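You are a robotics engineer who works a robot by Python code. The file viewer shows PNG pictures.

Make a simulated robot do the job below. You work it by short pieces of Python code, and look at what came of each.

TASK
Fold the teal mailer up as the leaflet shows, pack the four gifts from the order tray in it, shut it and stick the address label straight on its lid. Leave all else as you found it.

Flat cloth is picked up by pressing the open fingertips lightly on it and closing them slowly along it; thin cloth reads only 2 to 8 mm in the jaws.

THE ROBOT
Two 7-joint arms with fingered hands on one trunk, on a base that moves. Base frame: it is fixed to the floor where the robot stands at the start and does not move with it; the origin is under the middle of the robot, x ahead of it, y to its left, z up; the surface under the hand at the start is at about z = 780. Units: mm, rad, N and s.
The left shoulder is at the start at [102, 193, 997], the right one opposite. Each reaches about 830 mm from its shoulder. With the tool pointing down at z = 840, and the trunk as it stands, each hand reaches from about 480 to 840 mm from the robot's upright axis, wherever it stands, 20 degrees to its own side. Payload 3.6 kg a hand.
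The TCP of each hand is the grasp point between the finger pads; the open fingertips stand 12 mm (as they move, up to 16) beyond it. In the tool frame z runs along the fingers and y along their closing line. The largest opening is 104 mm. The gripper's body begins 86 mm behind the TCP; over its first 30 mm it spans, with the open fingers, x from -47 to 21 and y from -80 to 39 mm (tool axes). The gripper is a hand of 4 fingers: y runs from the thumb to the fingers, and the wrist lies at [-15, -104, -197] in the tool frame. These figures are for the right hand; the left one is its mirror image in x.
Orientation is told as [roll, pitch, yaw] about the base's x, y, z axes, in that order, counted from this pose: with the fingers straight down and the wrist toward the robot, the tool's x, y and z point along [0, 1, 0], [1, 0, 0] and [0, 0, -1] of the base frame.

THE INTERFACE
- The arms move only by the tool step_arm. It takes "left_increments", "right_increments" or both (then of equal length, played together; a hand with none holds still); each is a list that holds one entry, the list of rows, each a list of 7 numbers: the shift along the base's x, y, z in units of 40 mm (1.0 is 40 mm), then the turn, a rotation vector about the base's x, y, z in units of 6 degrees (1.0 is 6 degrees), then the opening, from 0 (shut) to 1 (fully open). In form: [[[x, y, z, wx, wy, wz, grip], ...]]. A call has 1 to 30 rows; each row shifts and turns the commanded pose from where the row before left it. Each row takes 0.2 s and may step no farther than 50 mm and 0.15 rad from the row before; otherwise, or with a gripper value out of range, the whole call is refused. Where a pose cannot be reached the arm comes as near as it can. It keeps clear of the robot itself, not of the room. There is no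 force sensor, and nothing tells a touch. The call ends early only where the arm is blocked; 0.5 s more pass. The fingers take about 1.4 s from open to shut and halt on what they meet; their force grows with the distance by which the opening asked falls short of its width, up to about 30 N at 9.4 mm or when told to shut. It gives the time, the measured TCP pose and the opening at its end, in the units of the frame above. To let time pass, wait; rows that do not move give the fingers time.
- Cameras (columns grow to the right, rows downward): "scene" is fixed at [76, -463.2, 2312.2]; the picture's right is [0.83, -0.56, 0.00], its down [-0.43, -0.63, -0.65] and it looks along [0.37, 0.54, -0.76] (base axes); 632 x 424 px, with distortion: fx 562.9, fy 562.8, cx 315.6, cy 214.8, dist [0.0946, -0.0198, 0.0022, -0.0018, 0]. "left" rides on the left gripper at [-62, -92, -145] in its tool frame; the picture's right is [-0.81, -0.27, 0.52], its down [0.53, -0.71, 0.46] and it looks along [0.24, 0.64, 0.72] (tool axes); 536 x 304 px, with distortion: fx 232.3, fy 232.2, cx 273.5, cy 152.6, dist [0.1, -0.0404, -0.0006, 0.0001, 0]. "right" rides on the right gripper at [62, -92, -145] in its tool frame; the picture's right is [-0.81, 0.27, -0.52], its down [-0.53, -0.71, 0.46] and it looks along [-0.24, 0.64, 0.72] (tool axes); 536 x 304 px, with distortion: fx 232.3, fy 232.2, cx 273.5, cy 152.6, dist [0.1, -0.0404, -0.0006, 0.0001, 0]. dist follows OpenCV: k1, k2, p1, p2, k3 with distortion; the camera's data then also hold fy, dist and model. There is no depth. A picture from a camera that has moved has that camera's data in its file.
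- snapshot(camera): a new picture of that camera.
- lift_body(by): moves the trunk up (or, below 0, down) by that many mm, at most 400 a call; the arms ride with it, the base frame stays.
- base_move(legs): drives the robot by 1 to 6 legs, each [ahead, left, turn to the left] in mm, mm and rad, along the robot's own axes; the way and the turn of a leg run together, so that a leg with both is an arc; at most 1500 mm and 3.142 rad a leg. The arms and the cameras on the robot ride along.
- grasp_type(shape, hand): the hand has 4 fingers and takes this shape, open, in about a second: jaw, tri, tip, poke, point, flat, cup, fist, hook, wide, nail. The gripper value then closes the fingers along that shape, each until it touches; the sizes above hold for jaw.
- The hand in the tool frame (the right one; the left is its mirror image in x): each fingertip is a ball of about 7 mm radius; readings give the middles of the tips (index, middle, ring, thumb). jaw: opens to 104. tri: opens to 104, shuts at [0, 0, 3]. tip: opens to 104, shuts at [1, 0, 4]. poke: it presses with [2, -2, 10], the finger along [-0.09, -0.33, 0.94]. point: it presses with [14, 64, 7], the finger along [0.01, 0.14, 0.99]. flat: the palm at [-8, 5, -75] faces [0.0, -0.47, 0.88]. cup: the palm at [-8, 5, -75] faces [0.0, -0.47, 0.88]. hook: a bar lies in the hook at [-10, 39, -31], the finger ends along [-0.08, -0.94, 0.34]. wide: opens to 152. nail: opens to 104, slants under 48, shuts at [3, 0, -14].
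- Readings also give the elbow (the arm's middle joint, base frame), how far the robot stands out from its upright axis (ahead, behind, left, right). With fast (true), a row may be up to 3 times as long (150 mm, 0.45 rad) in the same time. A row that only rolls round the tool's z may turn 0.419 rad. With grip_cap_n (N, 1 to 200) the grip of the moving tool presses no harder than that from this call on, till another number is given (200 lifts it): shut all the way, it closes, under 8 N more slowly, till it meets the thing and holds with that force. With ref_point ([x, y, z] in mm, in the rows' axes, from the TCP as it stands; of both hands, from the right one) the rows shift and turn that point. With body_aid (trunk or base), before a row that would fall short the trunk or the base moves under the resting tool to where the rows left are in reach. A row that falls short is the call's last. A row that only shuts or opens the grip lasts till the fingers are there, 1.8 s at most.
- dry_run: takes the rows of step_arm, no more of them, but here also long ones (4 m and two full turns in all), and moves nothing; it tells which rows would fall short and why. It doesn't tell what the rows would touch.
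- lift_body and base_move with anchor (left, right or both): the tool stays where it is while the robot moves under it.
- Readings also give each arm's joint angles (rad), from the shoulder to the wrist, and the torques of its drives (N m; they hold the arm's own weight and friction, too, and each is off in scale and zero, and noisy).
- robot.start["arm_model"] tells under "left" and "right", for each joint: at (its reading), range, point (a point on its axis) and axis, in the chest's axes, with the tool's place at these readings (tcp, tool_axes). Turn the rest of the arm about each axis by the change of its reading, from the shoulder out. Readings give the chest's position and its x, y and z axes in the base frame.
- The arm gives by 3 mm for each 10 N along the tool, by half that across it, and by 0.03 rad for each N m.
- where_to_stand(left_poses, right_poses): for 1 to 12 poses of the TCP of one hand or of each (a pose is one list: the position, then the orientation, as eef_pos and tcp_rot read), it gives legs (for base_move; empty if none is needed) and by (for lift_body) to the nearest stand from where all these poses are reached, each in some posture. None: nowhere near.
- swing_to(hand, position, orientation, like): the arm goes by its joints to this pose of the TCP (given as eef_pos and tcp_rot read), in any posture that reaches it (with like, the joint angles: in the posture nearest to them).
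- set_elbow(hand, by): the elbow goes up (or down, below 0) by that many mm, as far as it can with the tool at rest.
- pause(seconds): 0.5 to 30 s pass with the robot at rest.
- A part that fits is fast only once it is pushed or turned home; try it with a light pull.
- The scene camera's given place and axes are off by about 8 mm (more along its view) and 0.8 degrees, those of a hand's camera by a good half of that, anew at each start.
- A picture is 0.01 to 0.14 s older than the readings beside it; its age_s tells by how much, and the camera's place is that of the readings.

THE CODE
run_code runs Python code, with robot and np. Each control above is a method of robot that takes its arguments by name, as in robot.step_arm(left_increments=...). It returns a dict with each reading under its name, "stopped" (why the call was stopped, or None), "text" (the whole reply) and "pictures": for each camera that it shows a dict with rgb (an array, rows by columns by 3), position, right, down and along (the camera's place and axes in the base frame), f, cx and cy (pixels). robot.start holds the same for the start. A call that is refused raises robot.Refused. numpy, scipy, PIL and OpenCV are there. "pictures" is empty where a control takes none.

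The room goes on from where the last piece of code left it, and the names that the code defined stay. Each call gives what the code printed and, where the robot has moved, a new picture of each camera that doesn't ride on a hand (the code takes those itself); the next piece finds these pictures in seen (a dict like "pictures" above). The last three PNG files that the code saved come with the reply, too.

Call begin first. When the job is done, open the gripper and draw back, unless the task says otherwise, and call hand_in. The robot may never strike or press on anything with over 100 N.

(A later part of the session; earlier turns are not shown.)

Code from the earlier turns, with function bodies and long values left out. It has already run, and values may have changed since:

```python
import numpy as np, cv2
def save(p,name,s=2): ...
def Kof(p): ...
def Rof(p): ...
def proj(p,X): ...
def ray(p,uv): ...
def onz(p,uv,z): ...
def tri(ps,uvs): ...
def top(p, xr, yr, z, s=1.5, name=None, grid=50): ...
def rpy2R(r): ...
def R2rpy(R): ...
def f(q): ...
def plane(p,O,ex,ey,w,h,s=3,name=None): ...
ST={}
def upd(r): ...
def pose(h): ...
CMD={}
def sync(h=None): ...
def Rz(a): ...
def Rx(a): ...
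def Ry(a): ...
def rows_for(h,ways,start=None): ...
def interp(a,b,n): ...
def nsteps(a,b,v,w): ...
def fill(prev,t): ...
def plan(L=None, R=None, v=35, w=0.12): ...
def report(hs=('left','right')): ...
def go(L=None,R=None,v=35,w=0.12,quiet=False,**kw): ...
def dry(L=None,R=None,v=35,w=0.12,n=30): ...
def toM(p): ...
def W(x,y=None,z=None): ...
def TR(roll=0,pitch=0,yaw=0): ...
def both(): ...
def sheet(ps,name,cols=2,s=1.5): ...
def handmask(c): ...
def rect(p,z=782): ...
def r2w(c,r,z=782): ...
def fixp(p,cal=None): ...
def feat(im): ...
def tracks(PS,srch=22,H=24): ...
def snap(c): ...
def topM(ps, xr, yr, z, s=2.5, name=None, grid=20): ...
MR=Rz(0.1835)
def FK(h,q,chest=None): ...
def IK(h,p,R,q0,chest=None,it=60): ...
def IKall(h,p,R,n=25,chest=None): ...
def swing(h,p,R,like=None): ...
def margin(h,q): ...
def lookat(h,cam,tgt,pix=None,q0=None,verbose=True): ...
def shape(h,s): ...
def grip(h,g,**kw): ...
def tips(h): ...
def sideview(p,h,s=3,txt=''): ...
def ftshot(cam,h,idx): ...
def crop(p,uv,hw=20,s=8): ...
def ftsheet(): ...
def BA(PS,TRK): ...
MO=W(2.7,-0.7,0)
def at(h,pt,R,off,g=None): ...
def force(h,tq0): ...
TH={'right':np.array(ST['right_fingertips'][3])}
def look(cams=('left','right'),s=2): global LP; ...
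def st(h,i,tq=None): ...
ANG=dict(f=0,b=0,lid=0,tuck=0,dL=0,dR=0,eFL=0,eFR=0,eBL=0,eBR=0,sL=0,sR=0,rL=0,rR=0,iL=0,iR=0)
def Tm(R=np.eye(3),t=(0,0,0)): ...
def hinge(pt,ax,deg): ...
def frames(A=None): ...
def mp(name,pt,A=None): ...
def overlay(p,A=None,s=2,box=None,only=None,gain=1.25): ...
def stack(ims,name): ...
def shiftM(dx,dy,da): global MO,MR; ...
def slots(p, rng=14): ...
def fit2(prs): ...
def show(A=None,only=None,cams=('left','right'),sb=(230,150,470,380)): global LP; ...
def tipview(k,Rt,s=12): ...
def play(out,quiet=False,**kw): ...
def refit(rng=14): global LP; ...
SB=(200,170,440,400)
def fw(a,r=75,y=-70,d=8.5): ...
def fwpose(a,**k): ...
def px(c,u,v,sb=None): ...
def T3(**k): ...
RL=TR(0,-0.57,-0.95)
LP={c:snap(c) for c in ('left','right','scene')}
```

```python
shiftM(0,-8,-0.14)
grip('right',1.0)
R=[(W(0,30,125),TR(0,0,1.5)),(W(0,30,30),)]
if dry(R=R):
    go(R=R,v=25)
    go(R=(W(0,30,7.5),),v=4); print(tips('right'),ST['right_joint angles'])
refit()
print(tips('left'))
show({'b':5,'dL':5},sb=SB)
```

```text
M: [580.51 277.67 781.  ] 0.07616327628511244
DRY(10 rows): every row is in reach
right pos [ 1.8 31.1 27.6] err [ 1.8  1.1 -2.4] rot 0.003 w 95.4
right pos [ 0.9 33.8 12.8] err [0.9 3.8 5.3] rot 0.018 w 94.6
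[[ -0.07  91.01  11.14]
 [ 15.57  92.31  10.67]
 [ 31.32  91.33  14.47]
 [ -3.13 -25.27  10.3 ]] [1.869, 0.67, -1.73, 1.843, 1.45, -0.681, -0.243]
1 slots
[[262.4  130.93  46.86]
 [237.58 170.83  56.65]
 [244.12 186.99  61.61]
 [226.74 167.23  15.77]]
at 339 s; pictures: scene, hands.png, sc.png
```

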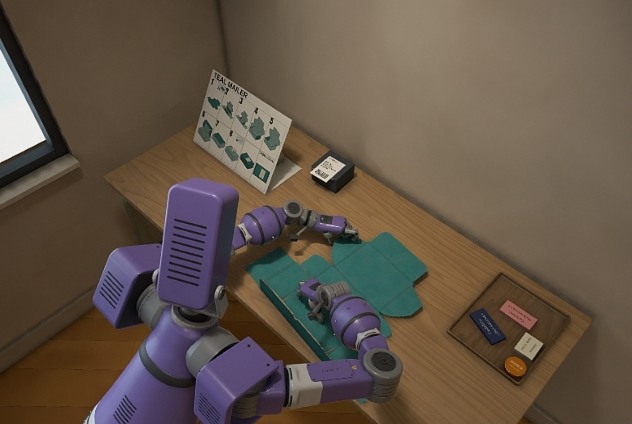

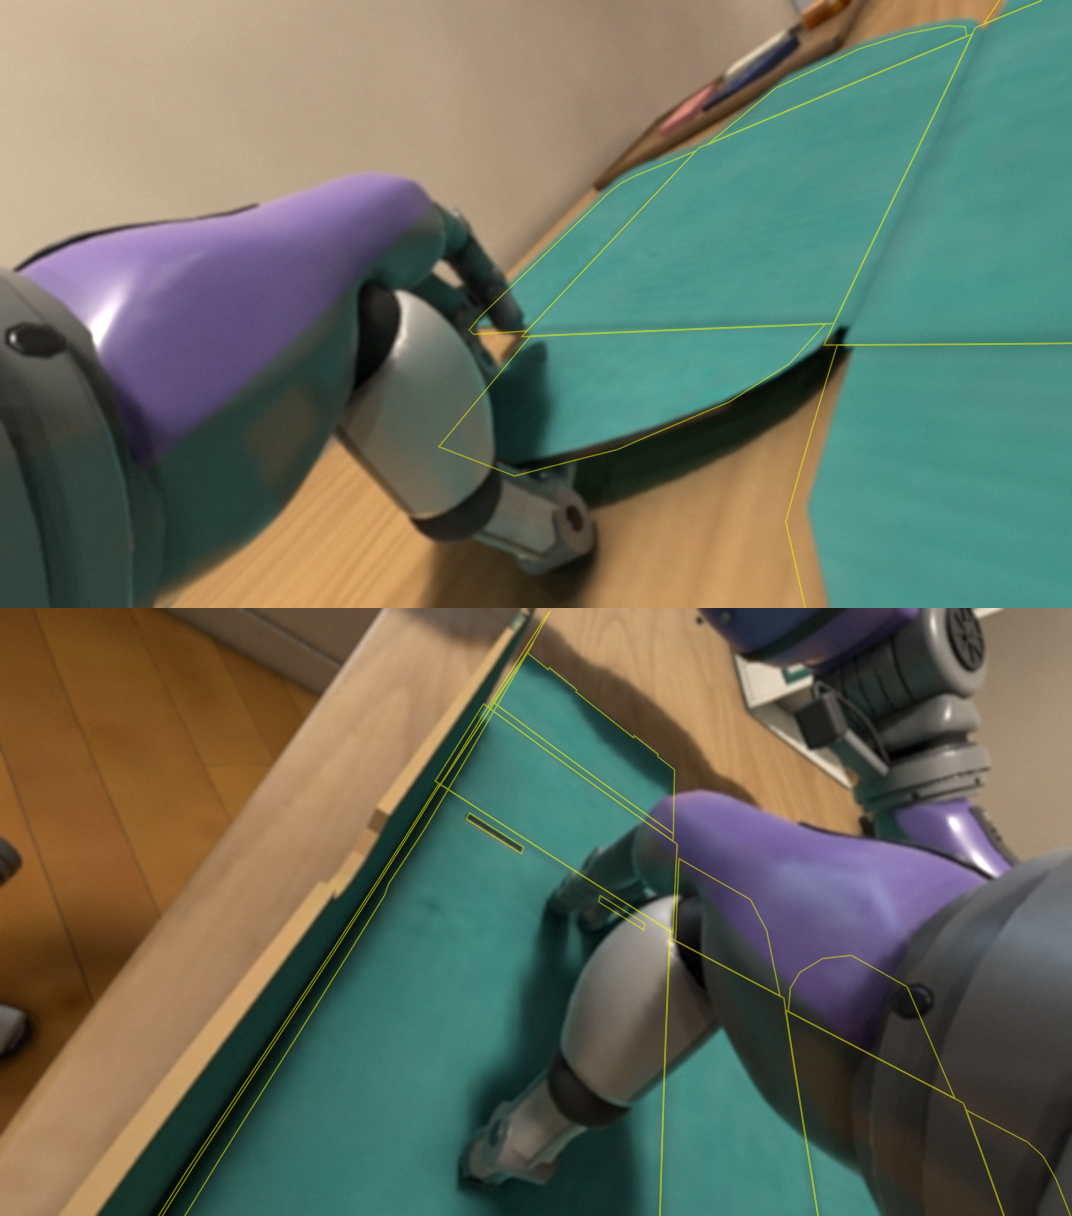

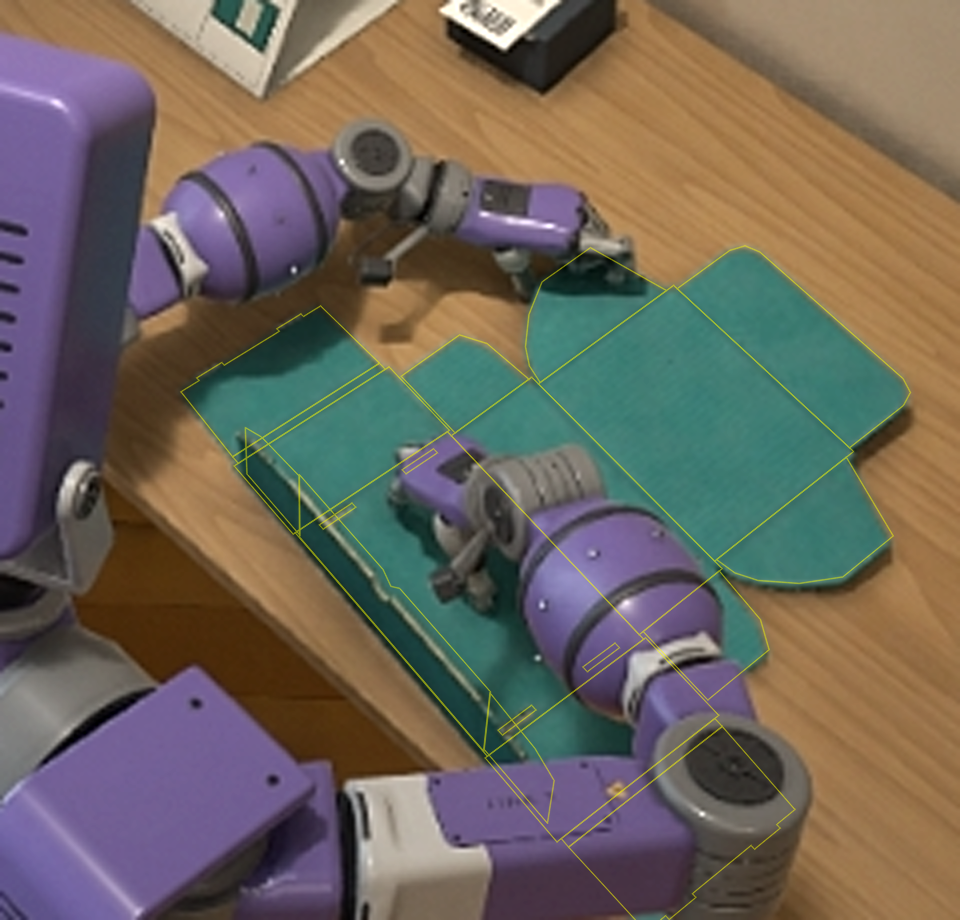

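```python
def Mw(): return Tm(MR,MO)
def rel(h,name,A):
    p,R,g=CMD[h]; return np.linalg.inv(Mw()@frames(A)[name])@Tm(R,p)
def follow(H,name,A,g=None):
    T=Mw()@frames(A)[name]@H; return (T[:3,3],T[:3,:3],g)
ANG['f']=90
H0=rel('left','dL',{'b':4.5,'lid':0,'dL':8})
def bA(a): return {'b':a,'lid':np.interp(a,[4.5,32],[0,9]),'dL':np.interp(a,[4.5,32],[8,23])}
dry(L=[follow(H0,'dL',bA(a)) for a in np.arange(8,125,4)])
go(L=[follow(H0,'dL',bA(a)) for a in np.arange(6,25,2)])
show(bA(24),sb=SB)
```

```text
DRY(30 rows): left hand would fall short: row 24, 25, 26, 27, 28, 29, 30 (row 24: joint 7 at its end (1 is at the shoulder); short by 12.0 mm and 0.07 rad; another posture of the arm reaches the last pose; with body_aid the robot looks for a place from which the rows are in reach)
left pos [226.5 142.5  92.2] err [0.  0.1 1.8] rot 0.004 w 46.0
at 347 s; pictures: scene, hands.png, sc.png
```

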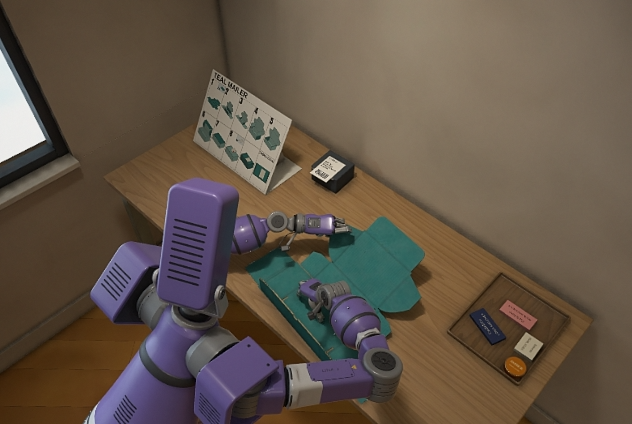

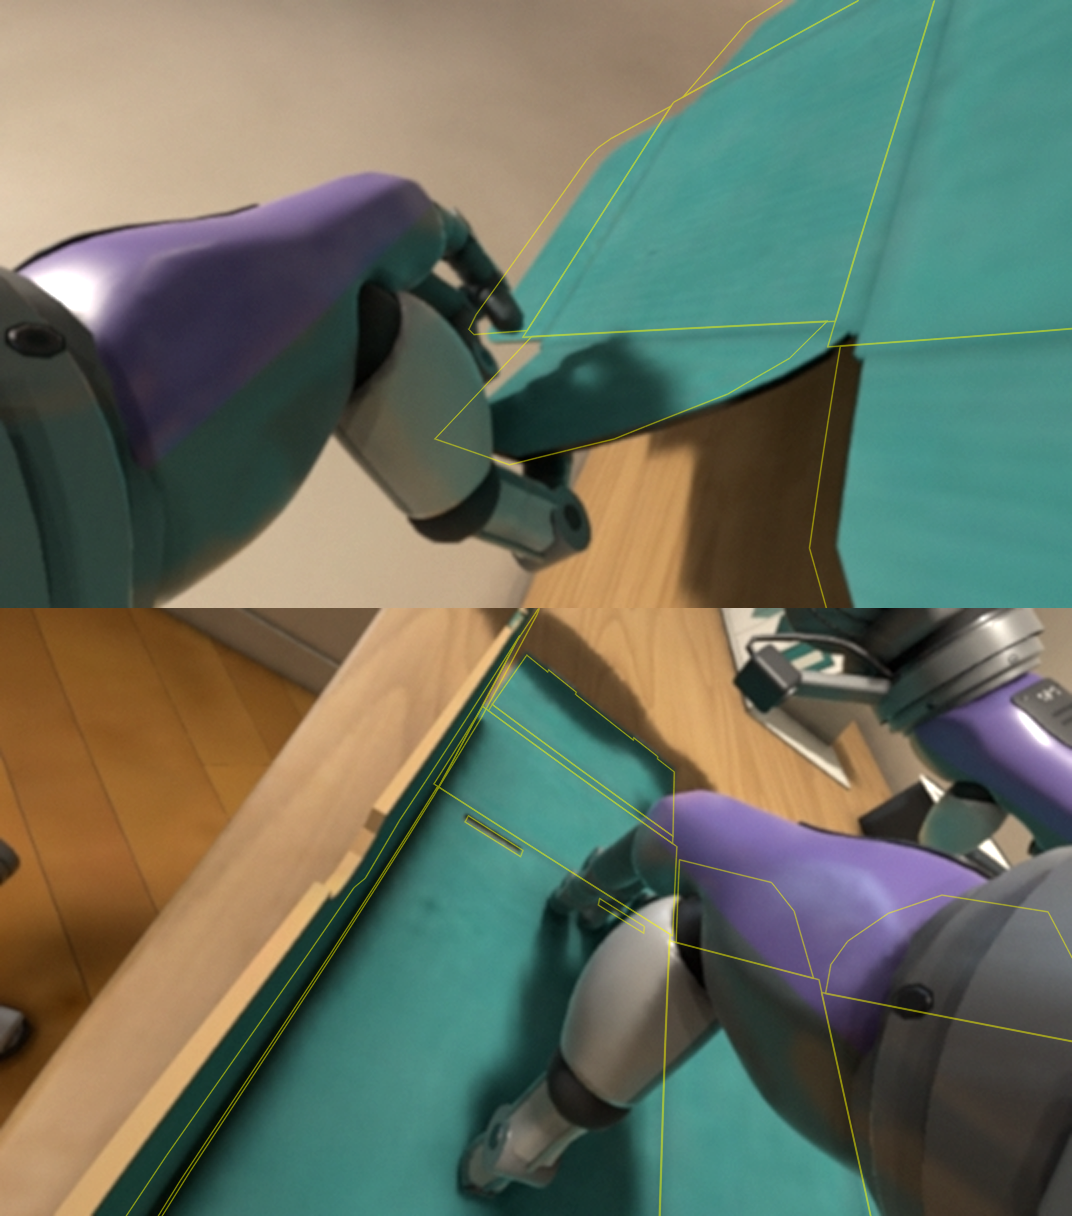

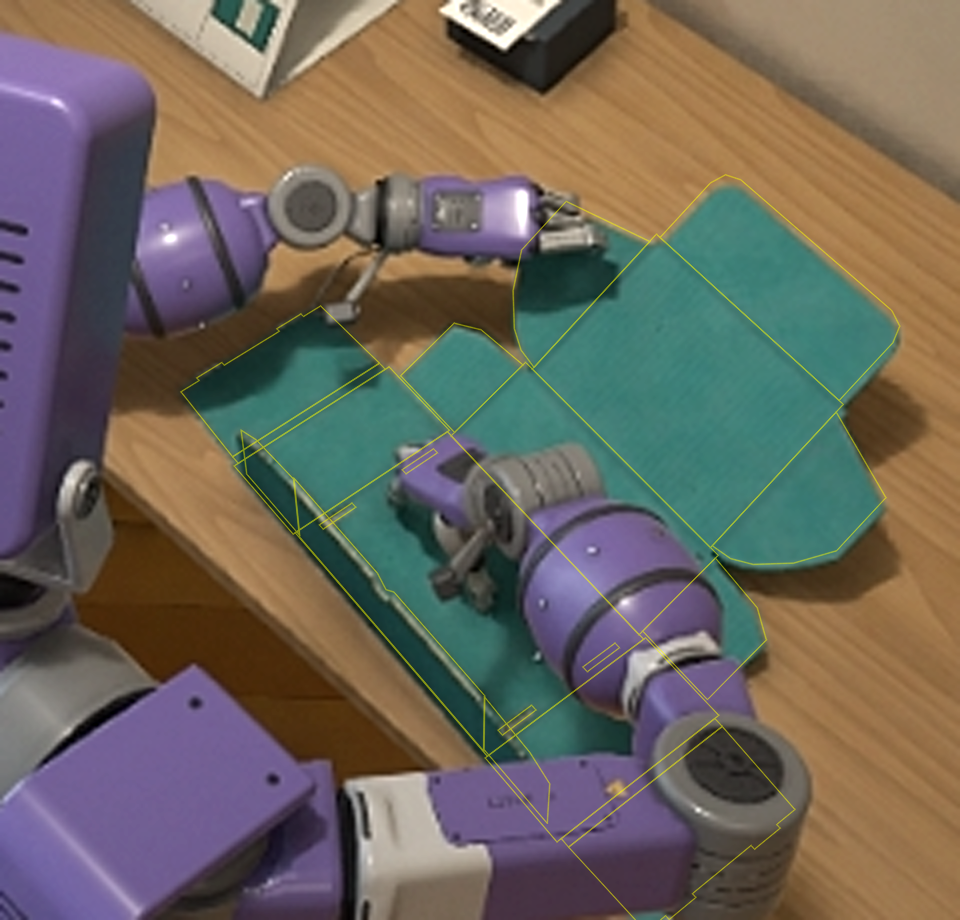

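```python
H0=Tm(t=(2,-5,0))@H0
def bA(a): return {'b':a,'lid':np.interp(a,[4.5,32],[0,8]),'dL':np.interp(a,[4.5,24,32],[8,19,25])}
go(L=[follow(H0,'dL',bA(a)) for a in np.arange(24,56,2.5)])
show(bA(54),sb=SB); print(ST['left_joint angles'])
```

```text
left pos [158.9 137.4 159.1] err [0.1 0.9 1.8] rot 0.007 w 46.4
[0.78, 0.318, -0.237, 1.735, 1.918, -0.403, -2.243]
at 352 s; pictures: scene, hands.png, sc.png
```

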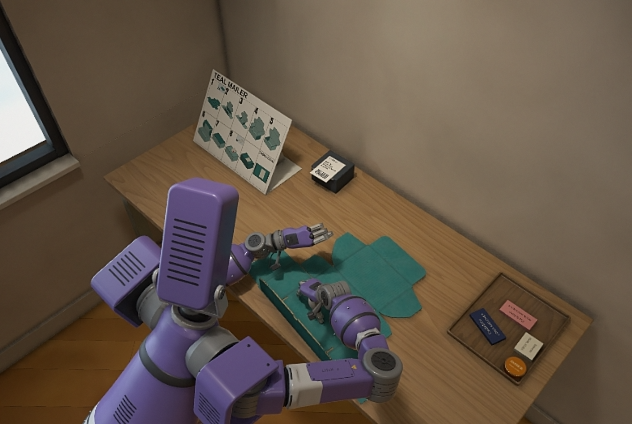

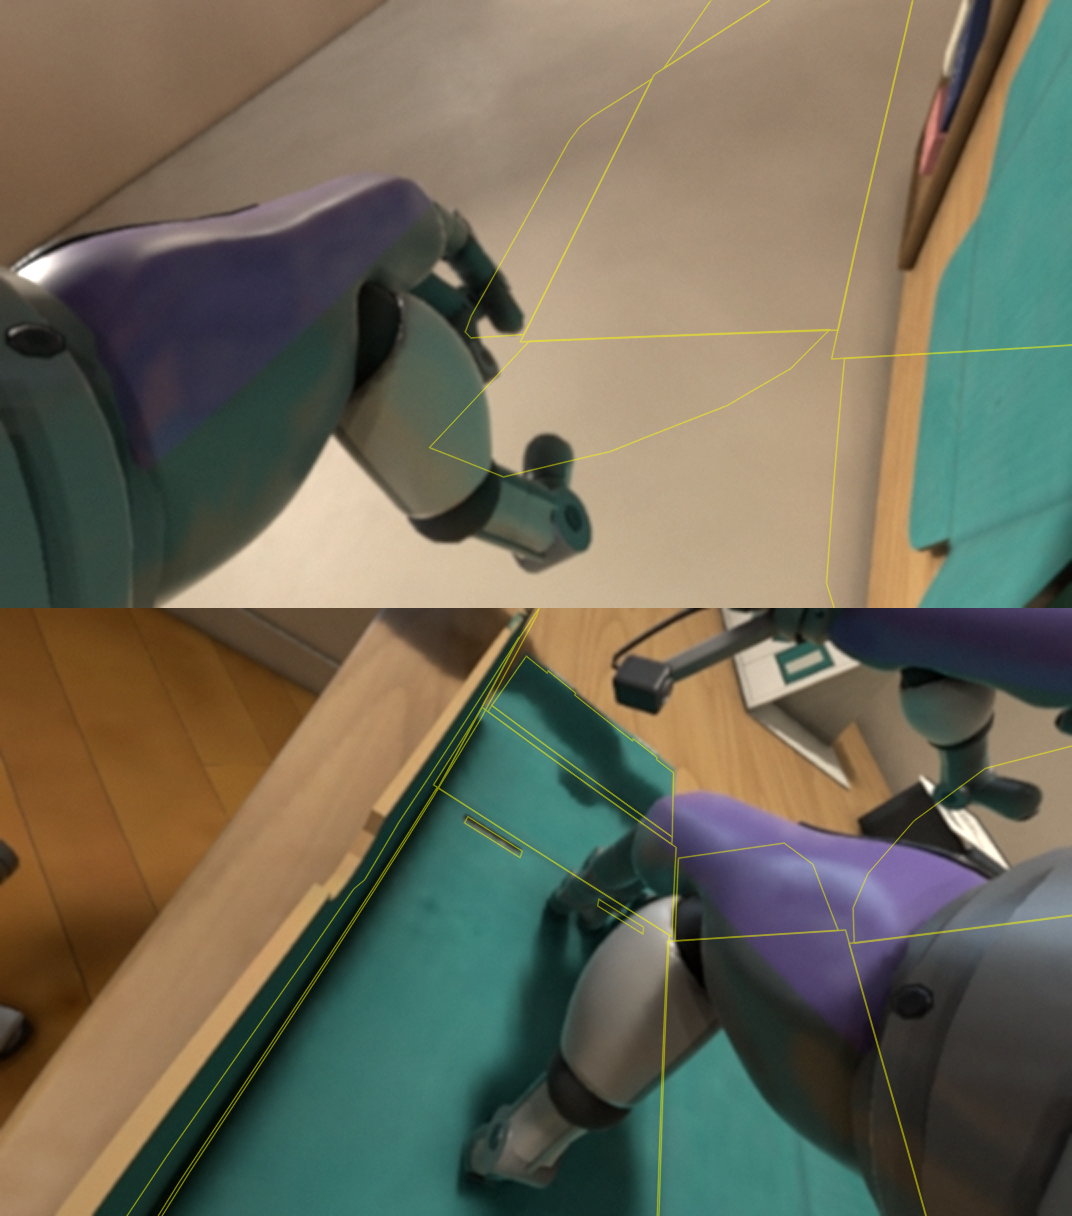

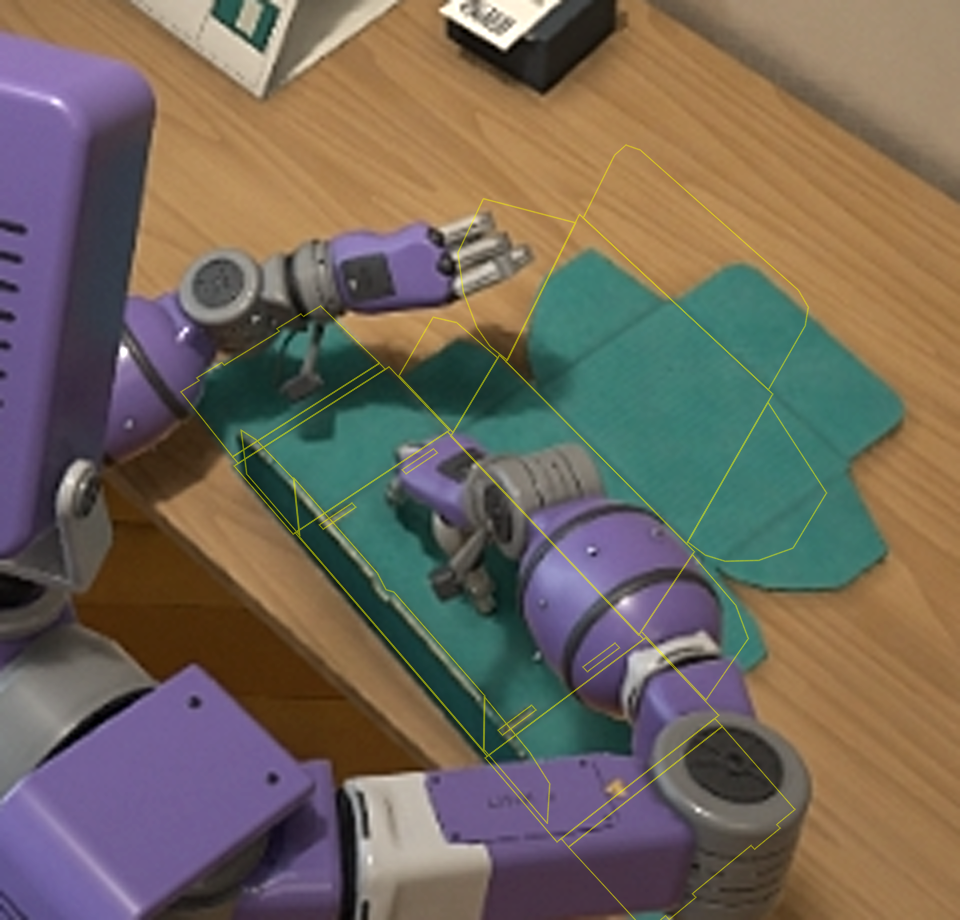

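```python
go(L=(W(170,190,130),TR(0,0,-0.1)),v=25)
shape('left','hook'); upd(robot.pause(seconds=0.5)); print(ST['left_fingertips'],ST['left_joint angles'])
show({'b':0,'dL':25},sb=SB)
```

```text
left pos [171.3 192.8 129.8] err [ 1.3  2.8 -0.2] rot 0.004 w 46.4
[[-7.7, 33.6, -17.2], [11.4, 37.4, -10.2], [27.5, 31.7, -15.5], [-49.1, 48.4, -42.0]] [1.374, 0.23, -0.339, 1.536, 0.412, -1.611, 0.152]
at 361 s; pictures: scene, hands.png, sc.png
```

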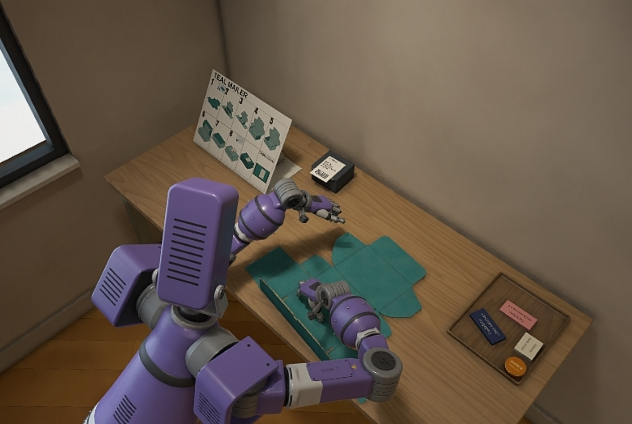

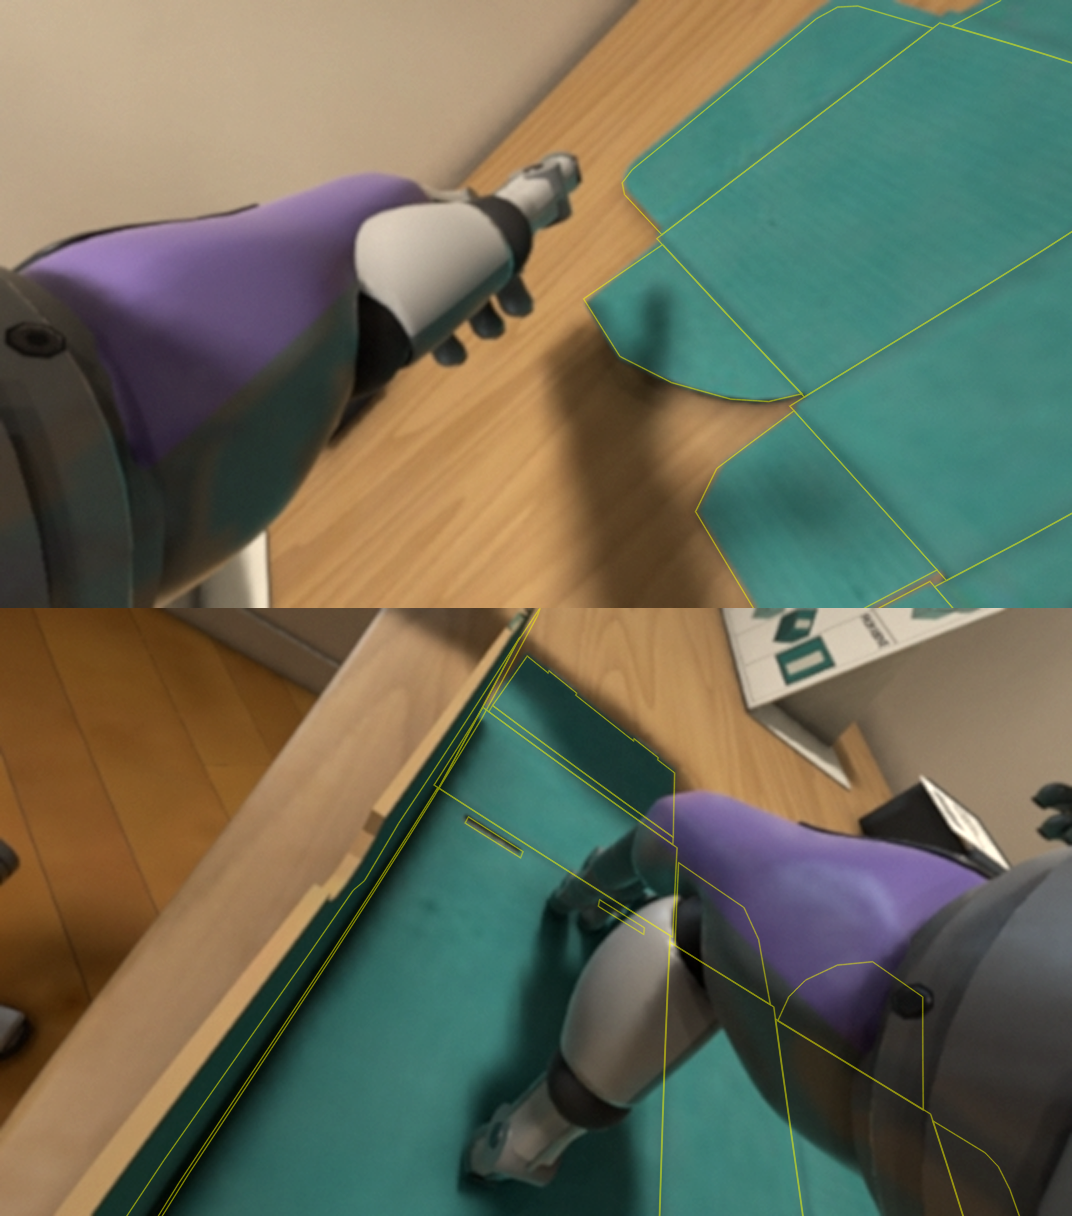

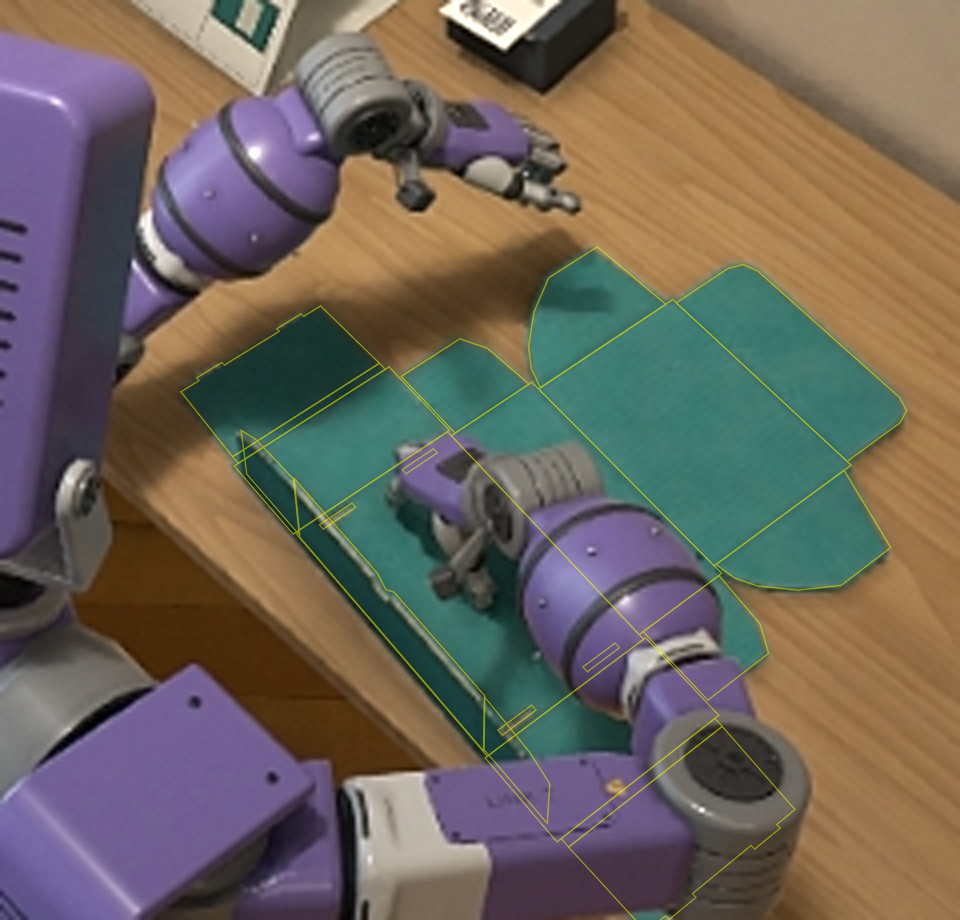

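```python
ANG['dL']=25
HK=np.array(ST['left_fingertips'][0])
for ro in (0.2,-0.2):
    R=TR(ro,-0.05,0.25); print(ro,(np.array(ST['left_fingertips'])-HK)@R.T@MR)
```

```text
0.2 [[  0.     0.     0.  ]
 [ -1.15  20.46  -2.87]
 [-10.72  33.22   5.23]
 [ 24.8  -40.63  16.8 ]]
-0.2 [[  0.     0.     0.  ]
 [ -0.09  17.86 -10.45]
 [ -9.87  32.74  -8.74]
 [ 21.57 -31.28  33.23]]
at 361 s; pictures: none, as the robot has not moved
```

```python
RH=TR(0.2,-0.05,0.25)
L=[at('left',(262,200,70),RH,HK),at('left',(262,198,11.5),RH,HK),at('left',(274,170,11.5),RH,HK),at('left',(280,136,11.5),RH,HK)]
if dry(L=L):
    go(L=L[:2],v=15,quiet=True); print(tips('left'))
    go(L=L[2:],v=6); print(tips('left'))
show(sb=SB)
```

```text
DRY(8 rows): every row is in reach
[[263.29 199.94  10.1 ]
 [261.44 219.84   6.63]
 [252.52 233.13  15.4 ]
 [288.21 159.34  26.78]]
left pos [244.4 139.5  -4.6] err [-1.1  1.   0.9] rot 0.003 w 40.0
[[278.95 137.07  12.3 ]
 [277.1  156.96   8.83]
 [268.18 170.26  17.6 ]
 [303.87  96.46  28.98]]
at 370 s; pictures: scene, hands.png, sc.png
```

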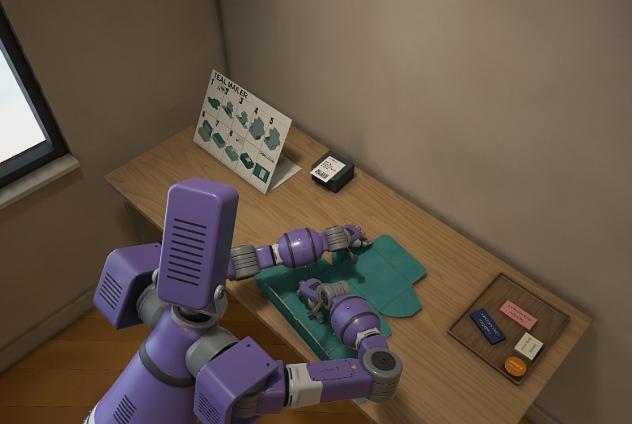

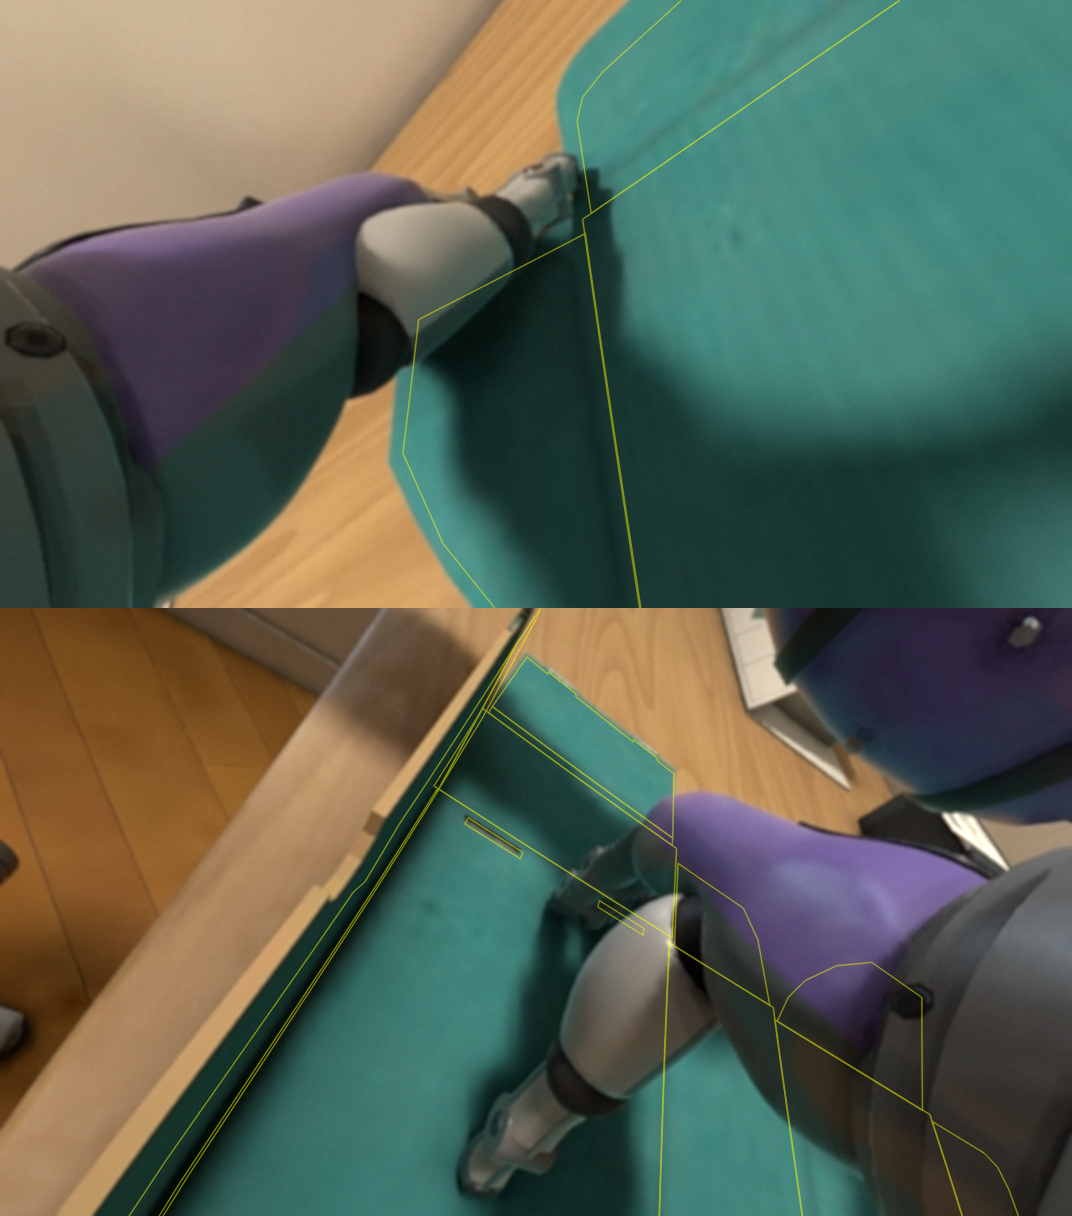

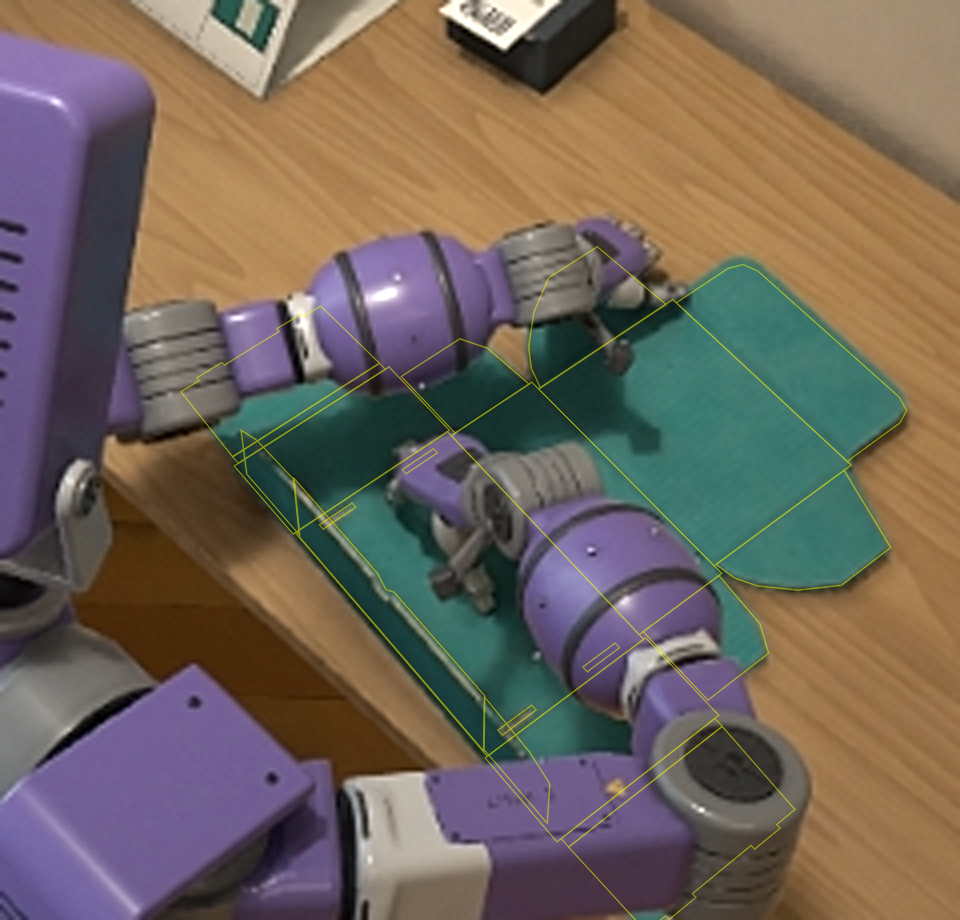

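```python
def bA(a): return {'b':a,'lid':np.interp(a,[2,32],[0,15]),'dL':np.interp(a,[2,32],[27,35])}
def hk(a):
    A=bA(a); t=A['b']+A['lid']
    pt=mp('lid',(278,134.5,7.0+np.interp(a,[2,32],[0,3])),A)
    return at('left',pt,MR@Ry(-np.radians(0.6*t))@MR.T@RH,HK)
dry(L=[hk(a) for a in np.arange(3,90,3)])
go(L=[hk(a) for a in np.arange(2,41,2)])
show(bA(40),sb=SB); print(ST['left_joint angles'])
```

```text
DRY(29 rows): every row is in reach
left pos [182.5 138.8 123.6] err [ 0.9  1.8 -0.2] rot 0.006 w 40.0
[1.168, 0.248, -0.752, 1.784, -0.403, -1.339, 0.93]
at 377 s; pictures: scene, hands.png, sc.png
```

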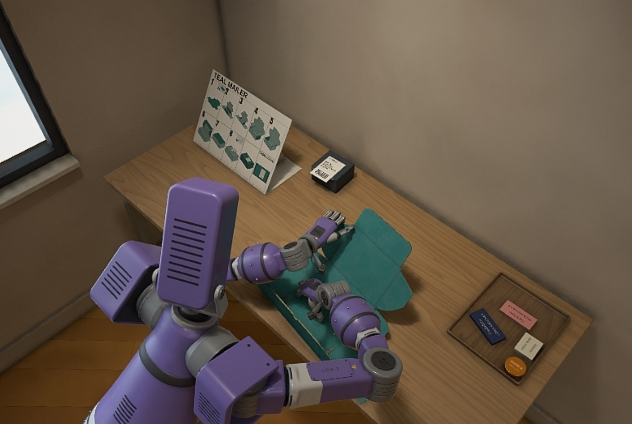

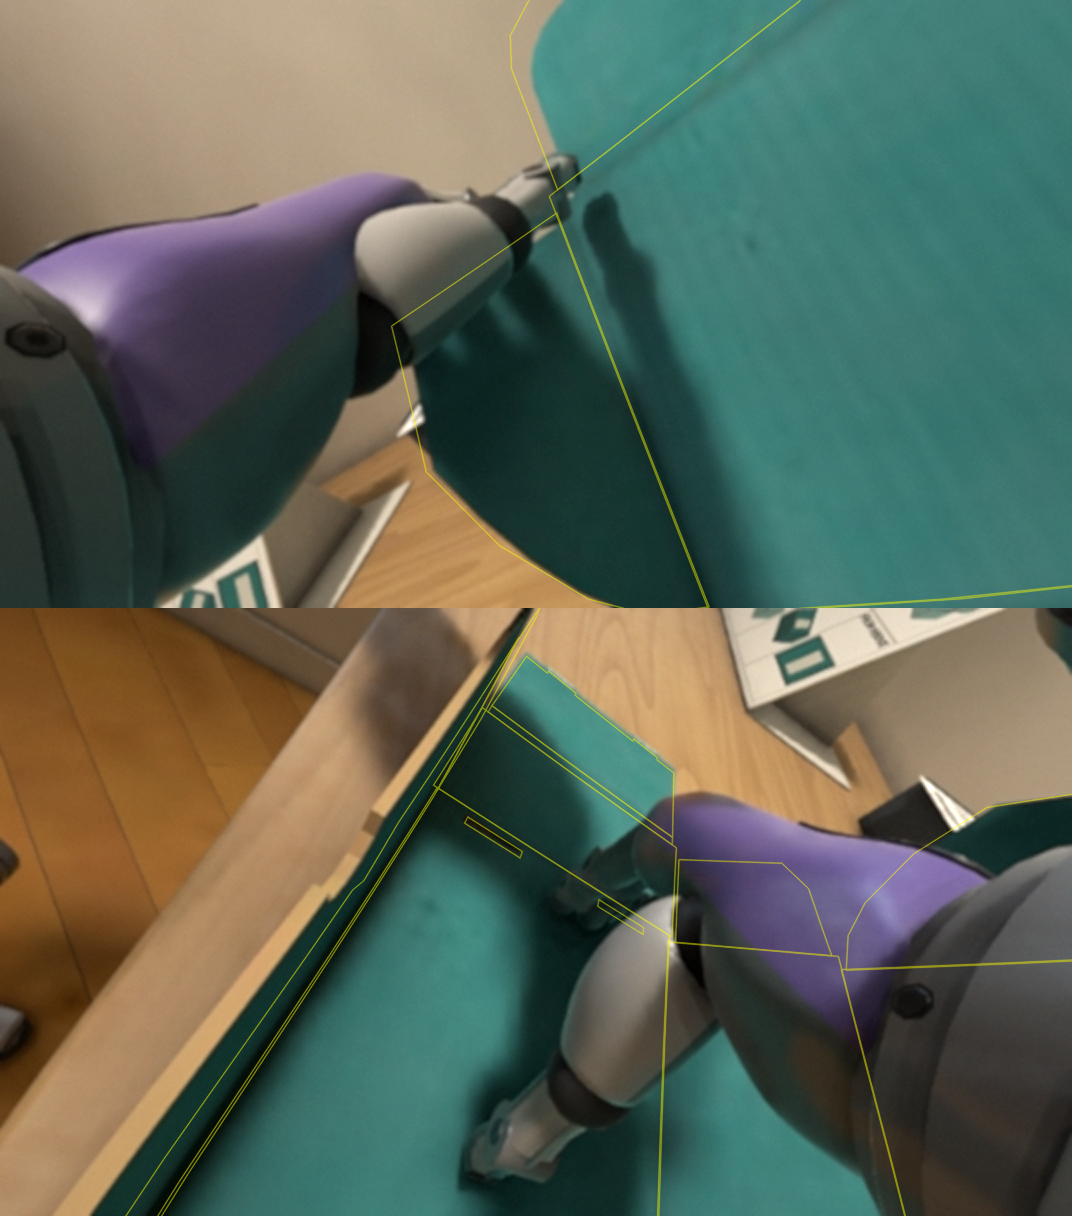

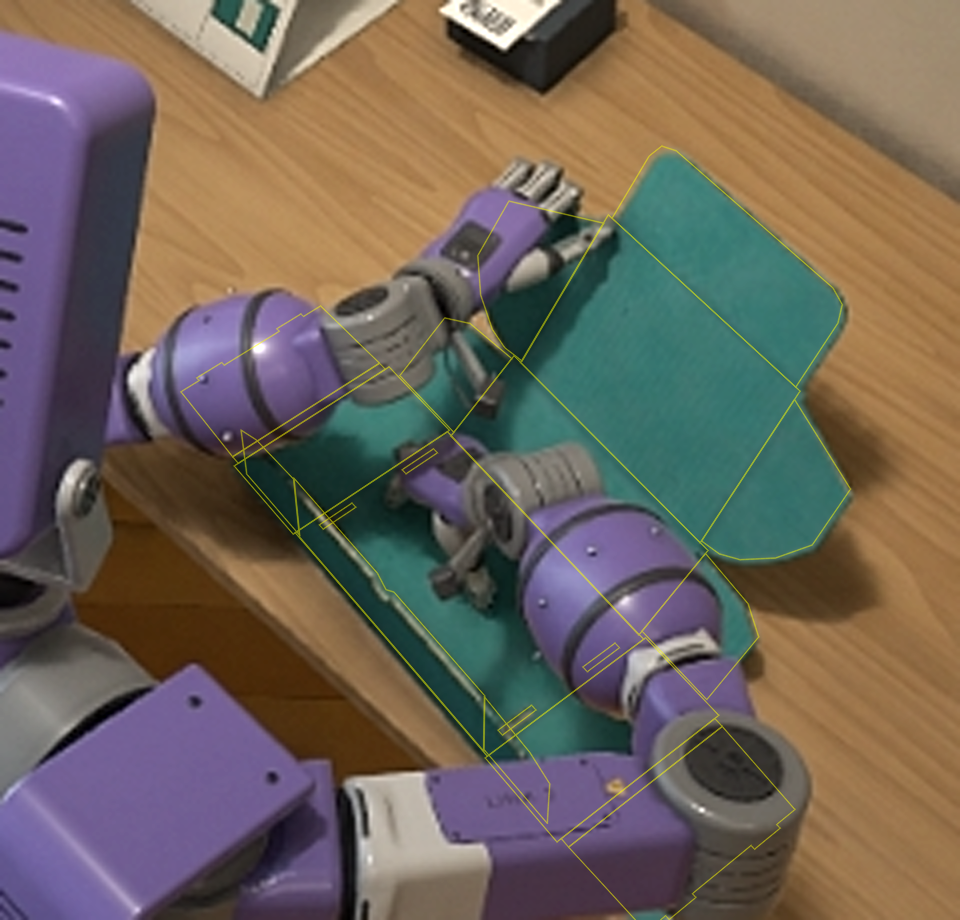

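```python
go(L=[hk(a) for a in np.arange(42,79,2)])
show(bA(78),sb=SB); print(ST['left_joint angles'])
```

```text
left pos [ 74.  138.6 162.5] err [ 0.2  1.6 -0.5] rot 0.003 w 39.8
[0.86, 0.422, -0.867, 2.204, -0.922, -1.306, 1.208]
at 383 s; pictures: scene, hands.png, sc.png
```

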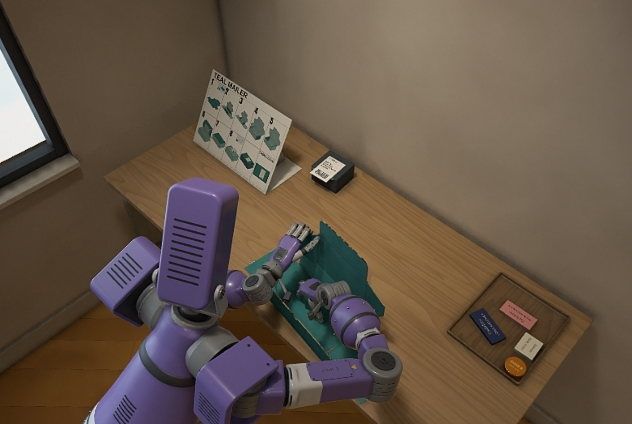

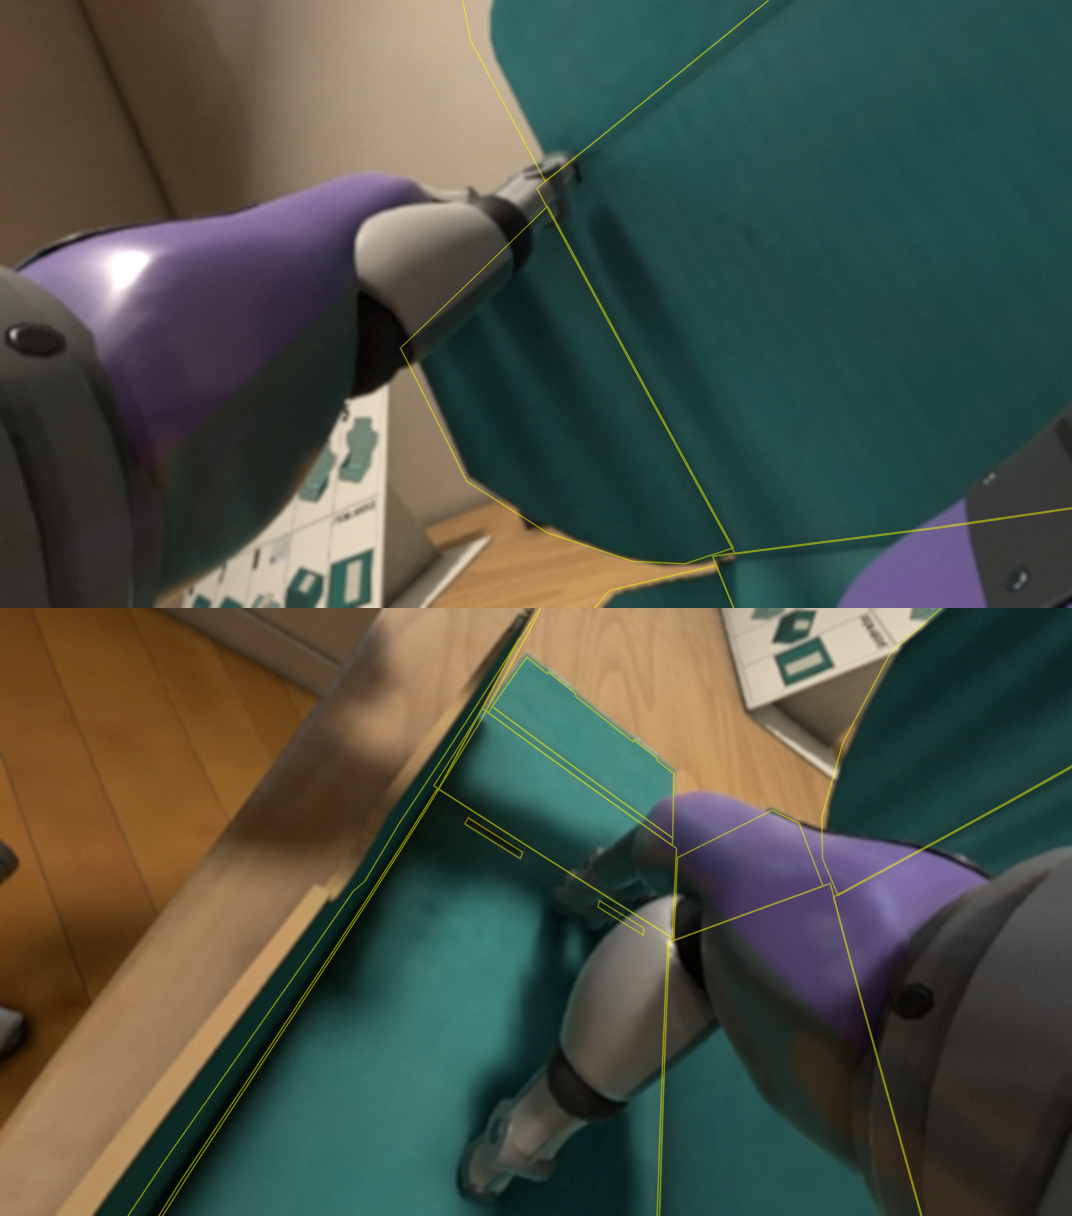

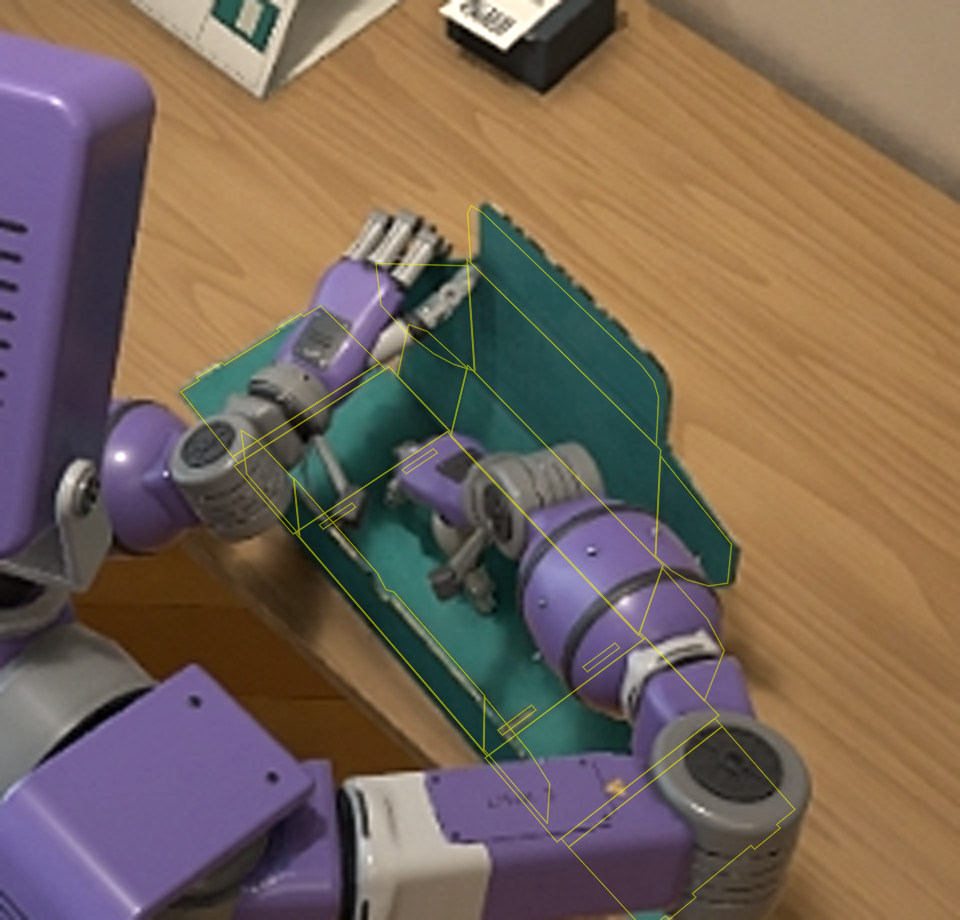

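```python
def hk2(b,l,dy=0,dz=0,dx=0):
    A={'b':b,'lid':l}; pt=mp('lid',(278+dx,134.5+dy,7+dz),A)
    return at('left',pt,MR@Ry(-np.radians(0.6*(b+l)))@MR.T@RH,HK)
go(L=[hk2(b,np.interp(b,[40,78],[-4,15]),dz=np.interp(b,[40,78],[0,3])) for b in np.arange(75,37,-3)],quiet=True)
go(L=[hk2(38,-5,35,0,-5),hk2(38,-5,80,0,-15)],v=12,quiet=True)
go(L=(W(120,250,200),TR(0,0,-0.3)),v=25)
shape('left','jaw')
show({'b':43,'lid':-3},sb=SB)
```

```text
left pos [120.9 250.8 199.2] err [ 0.9  0.8 -0.8] rot 0.002 w 39.9
at 394 s; pictures: scene, hands.png, sc.png
```

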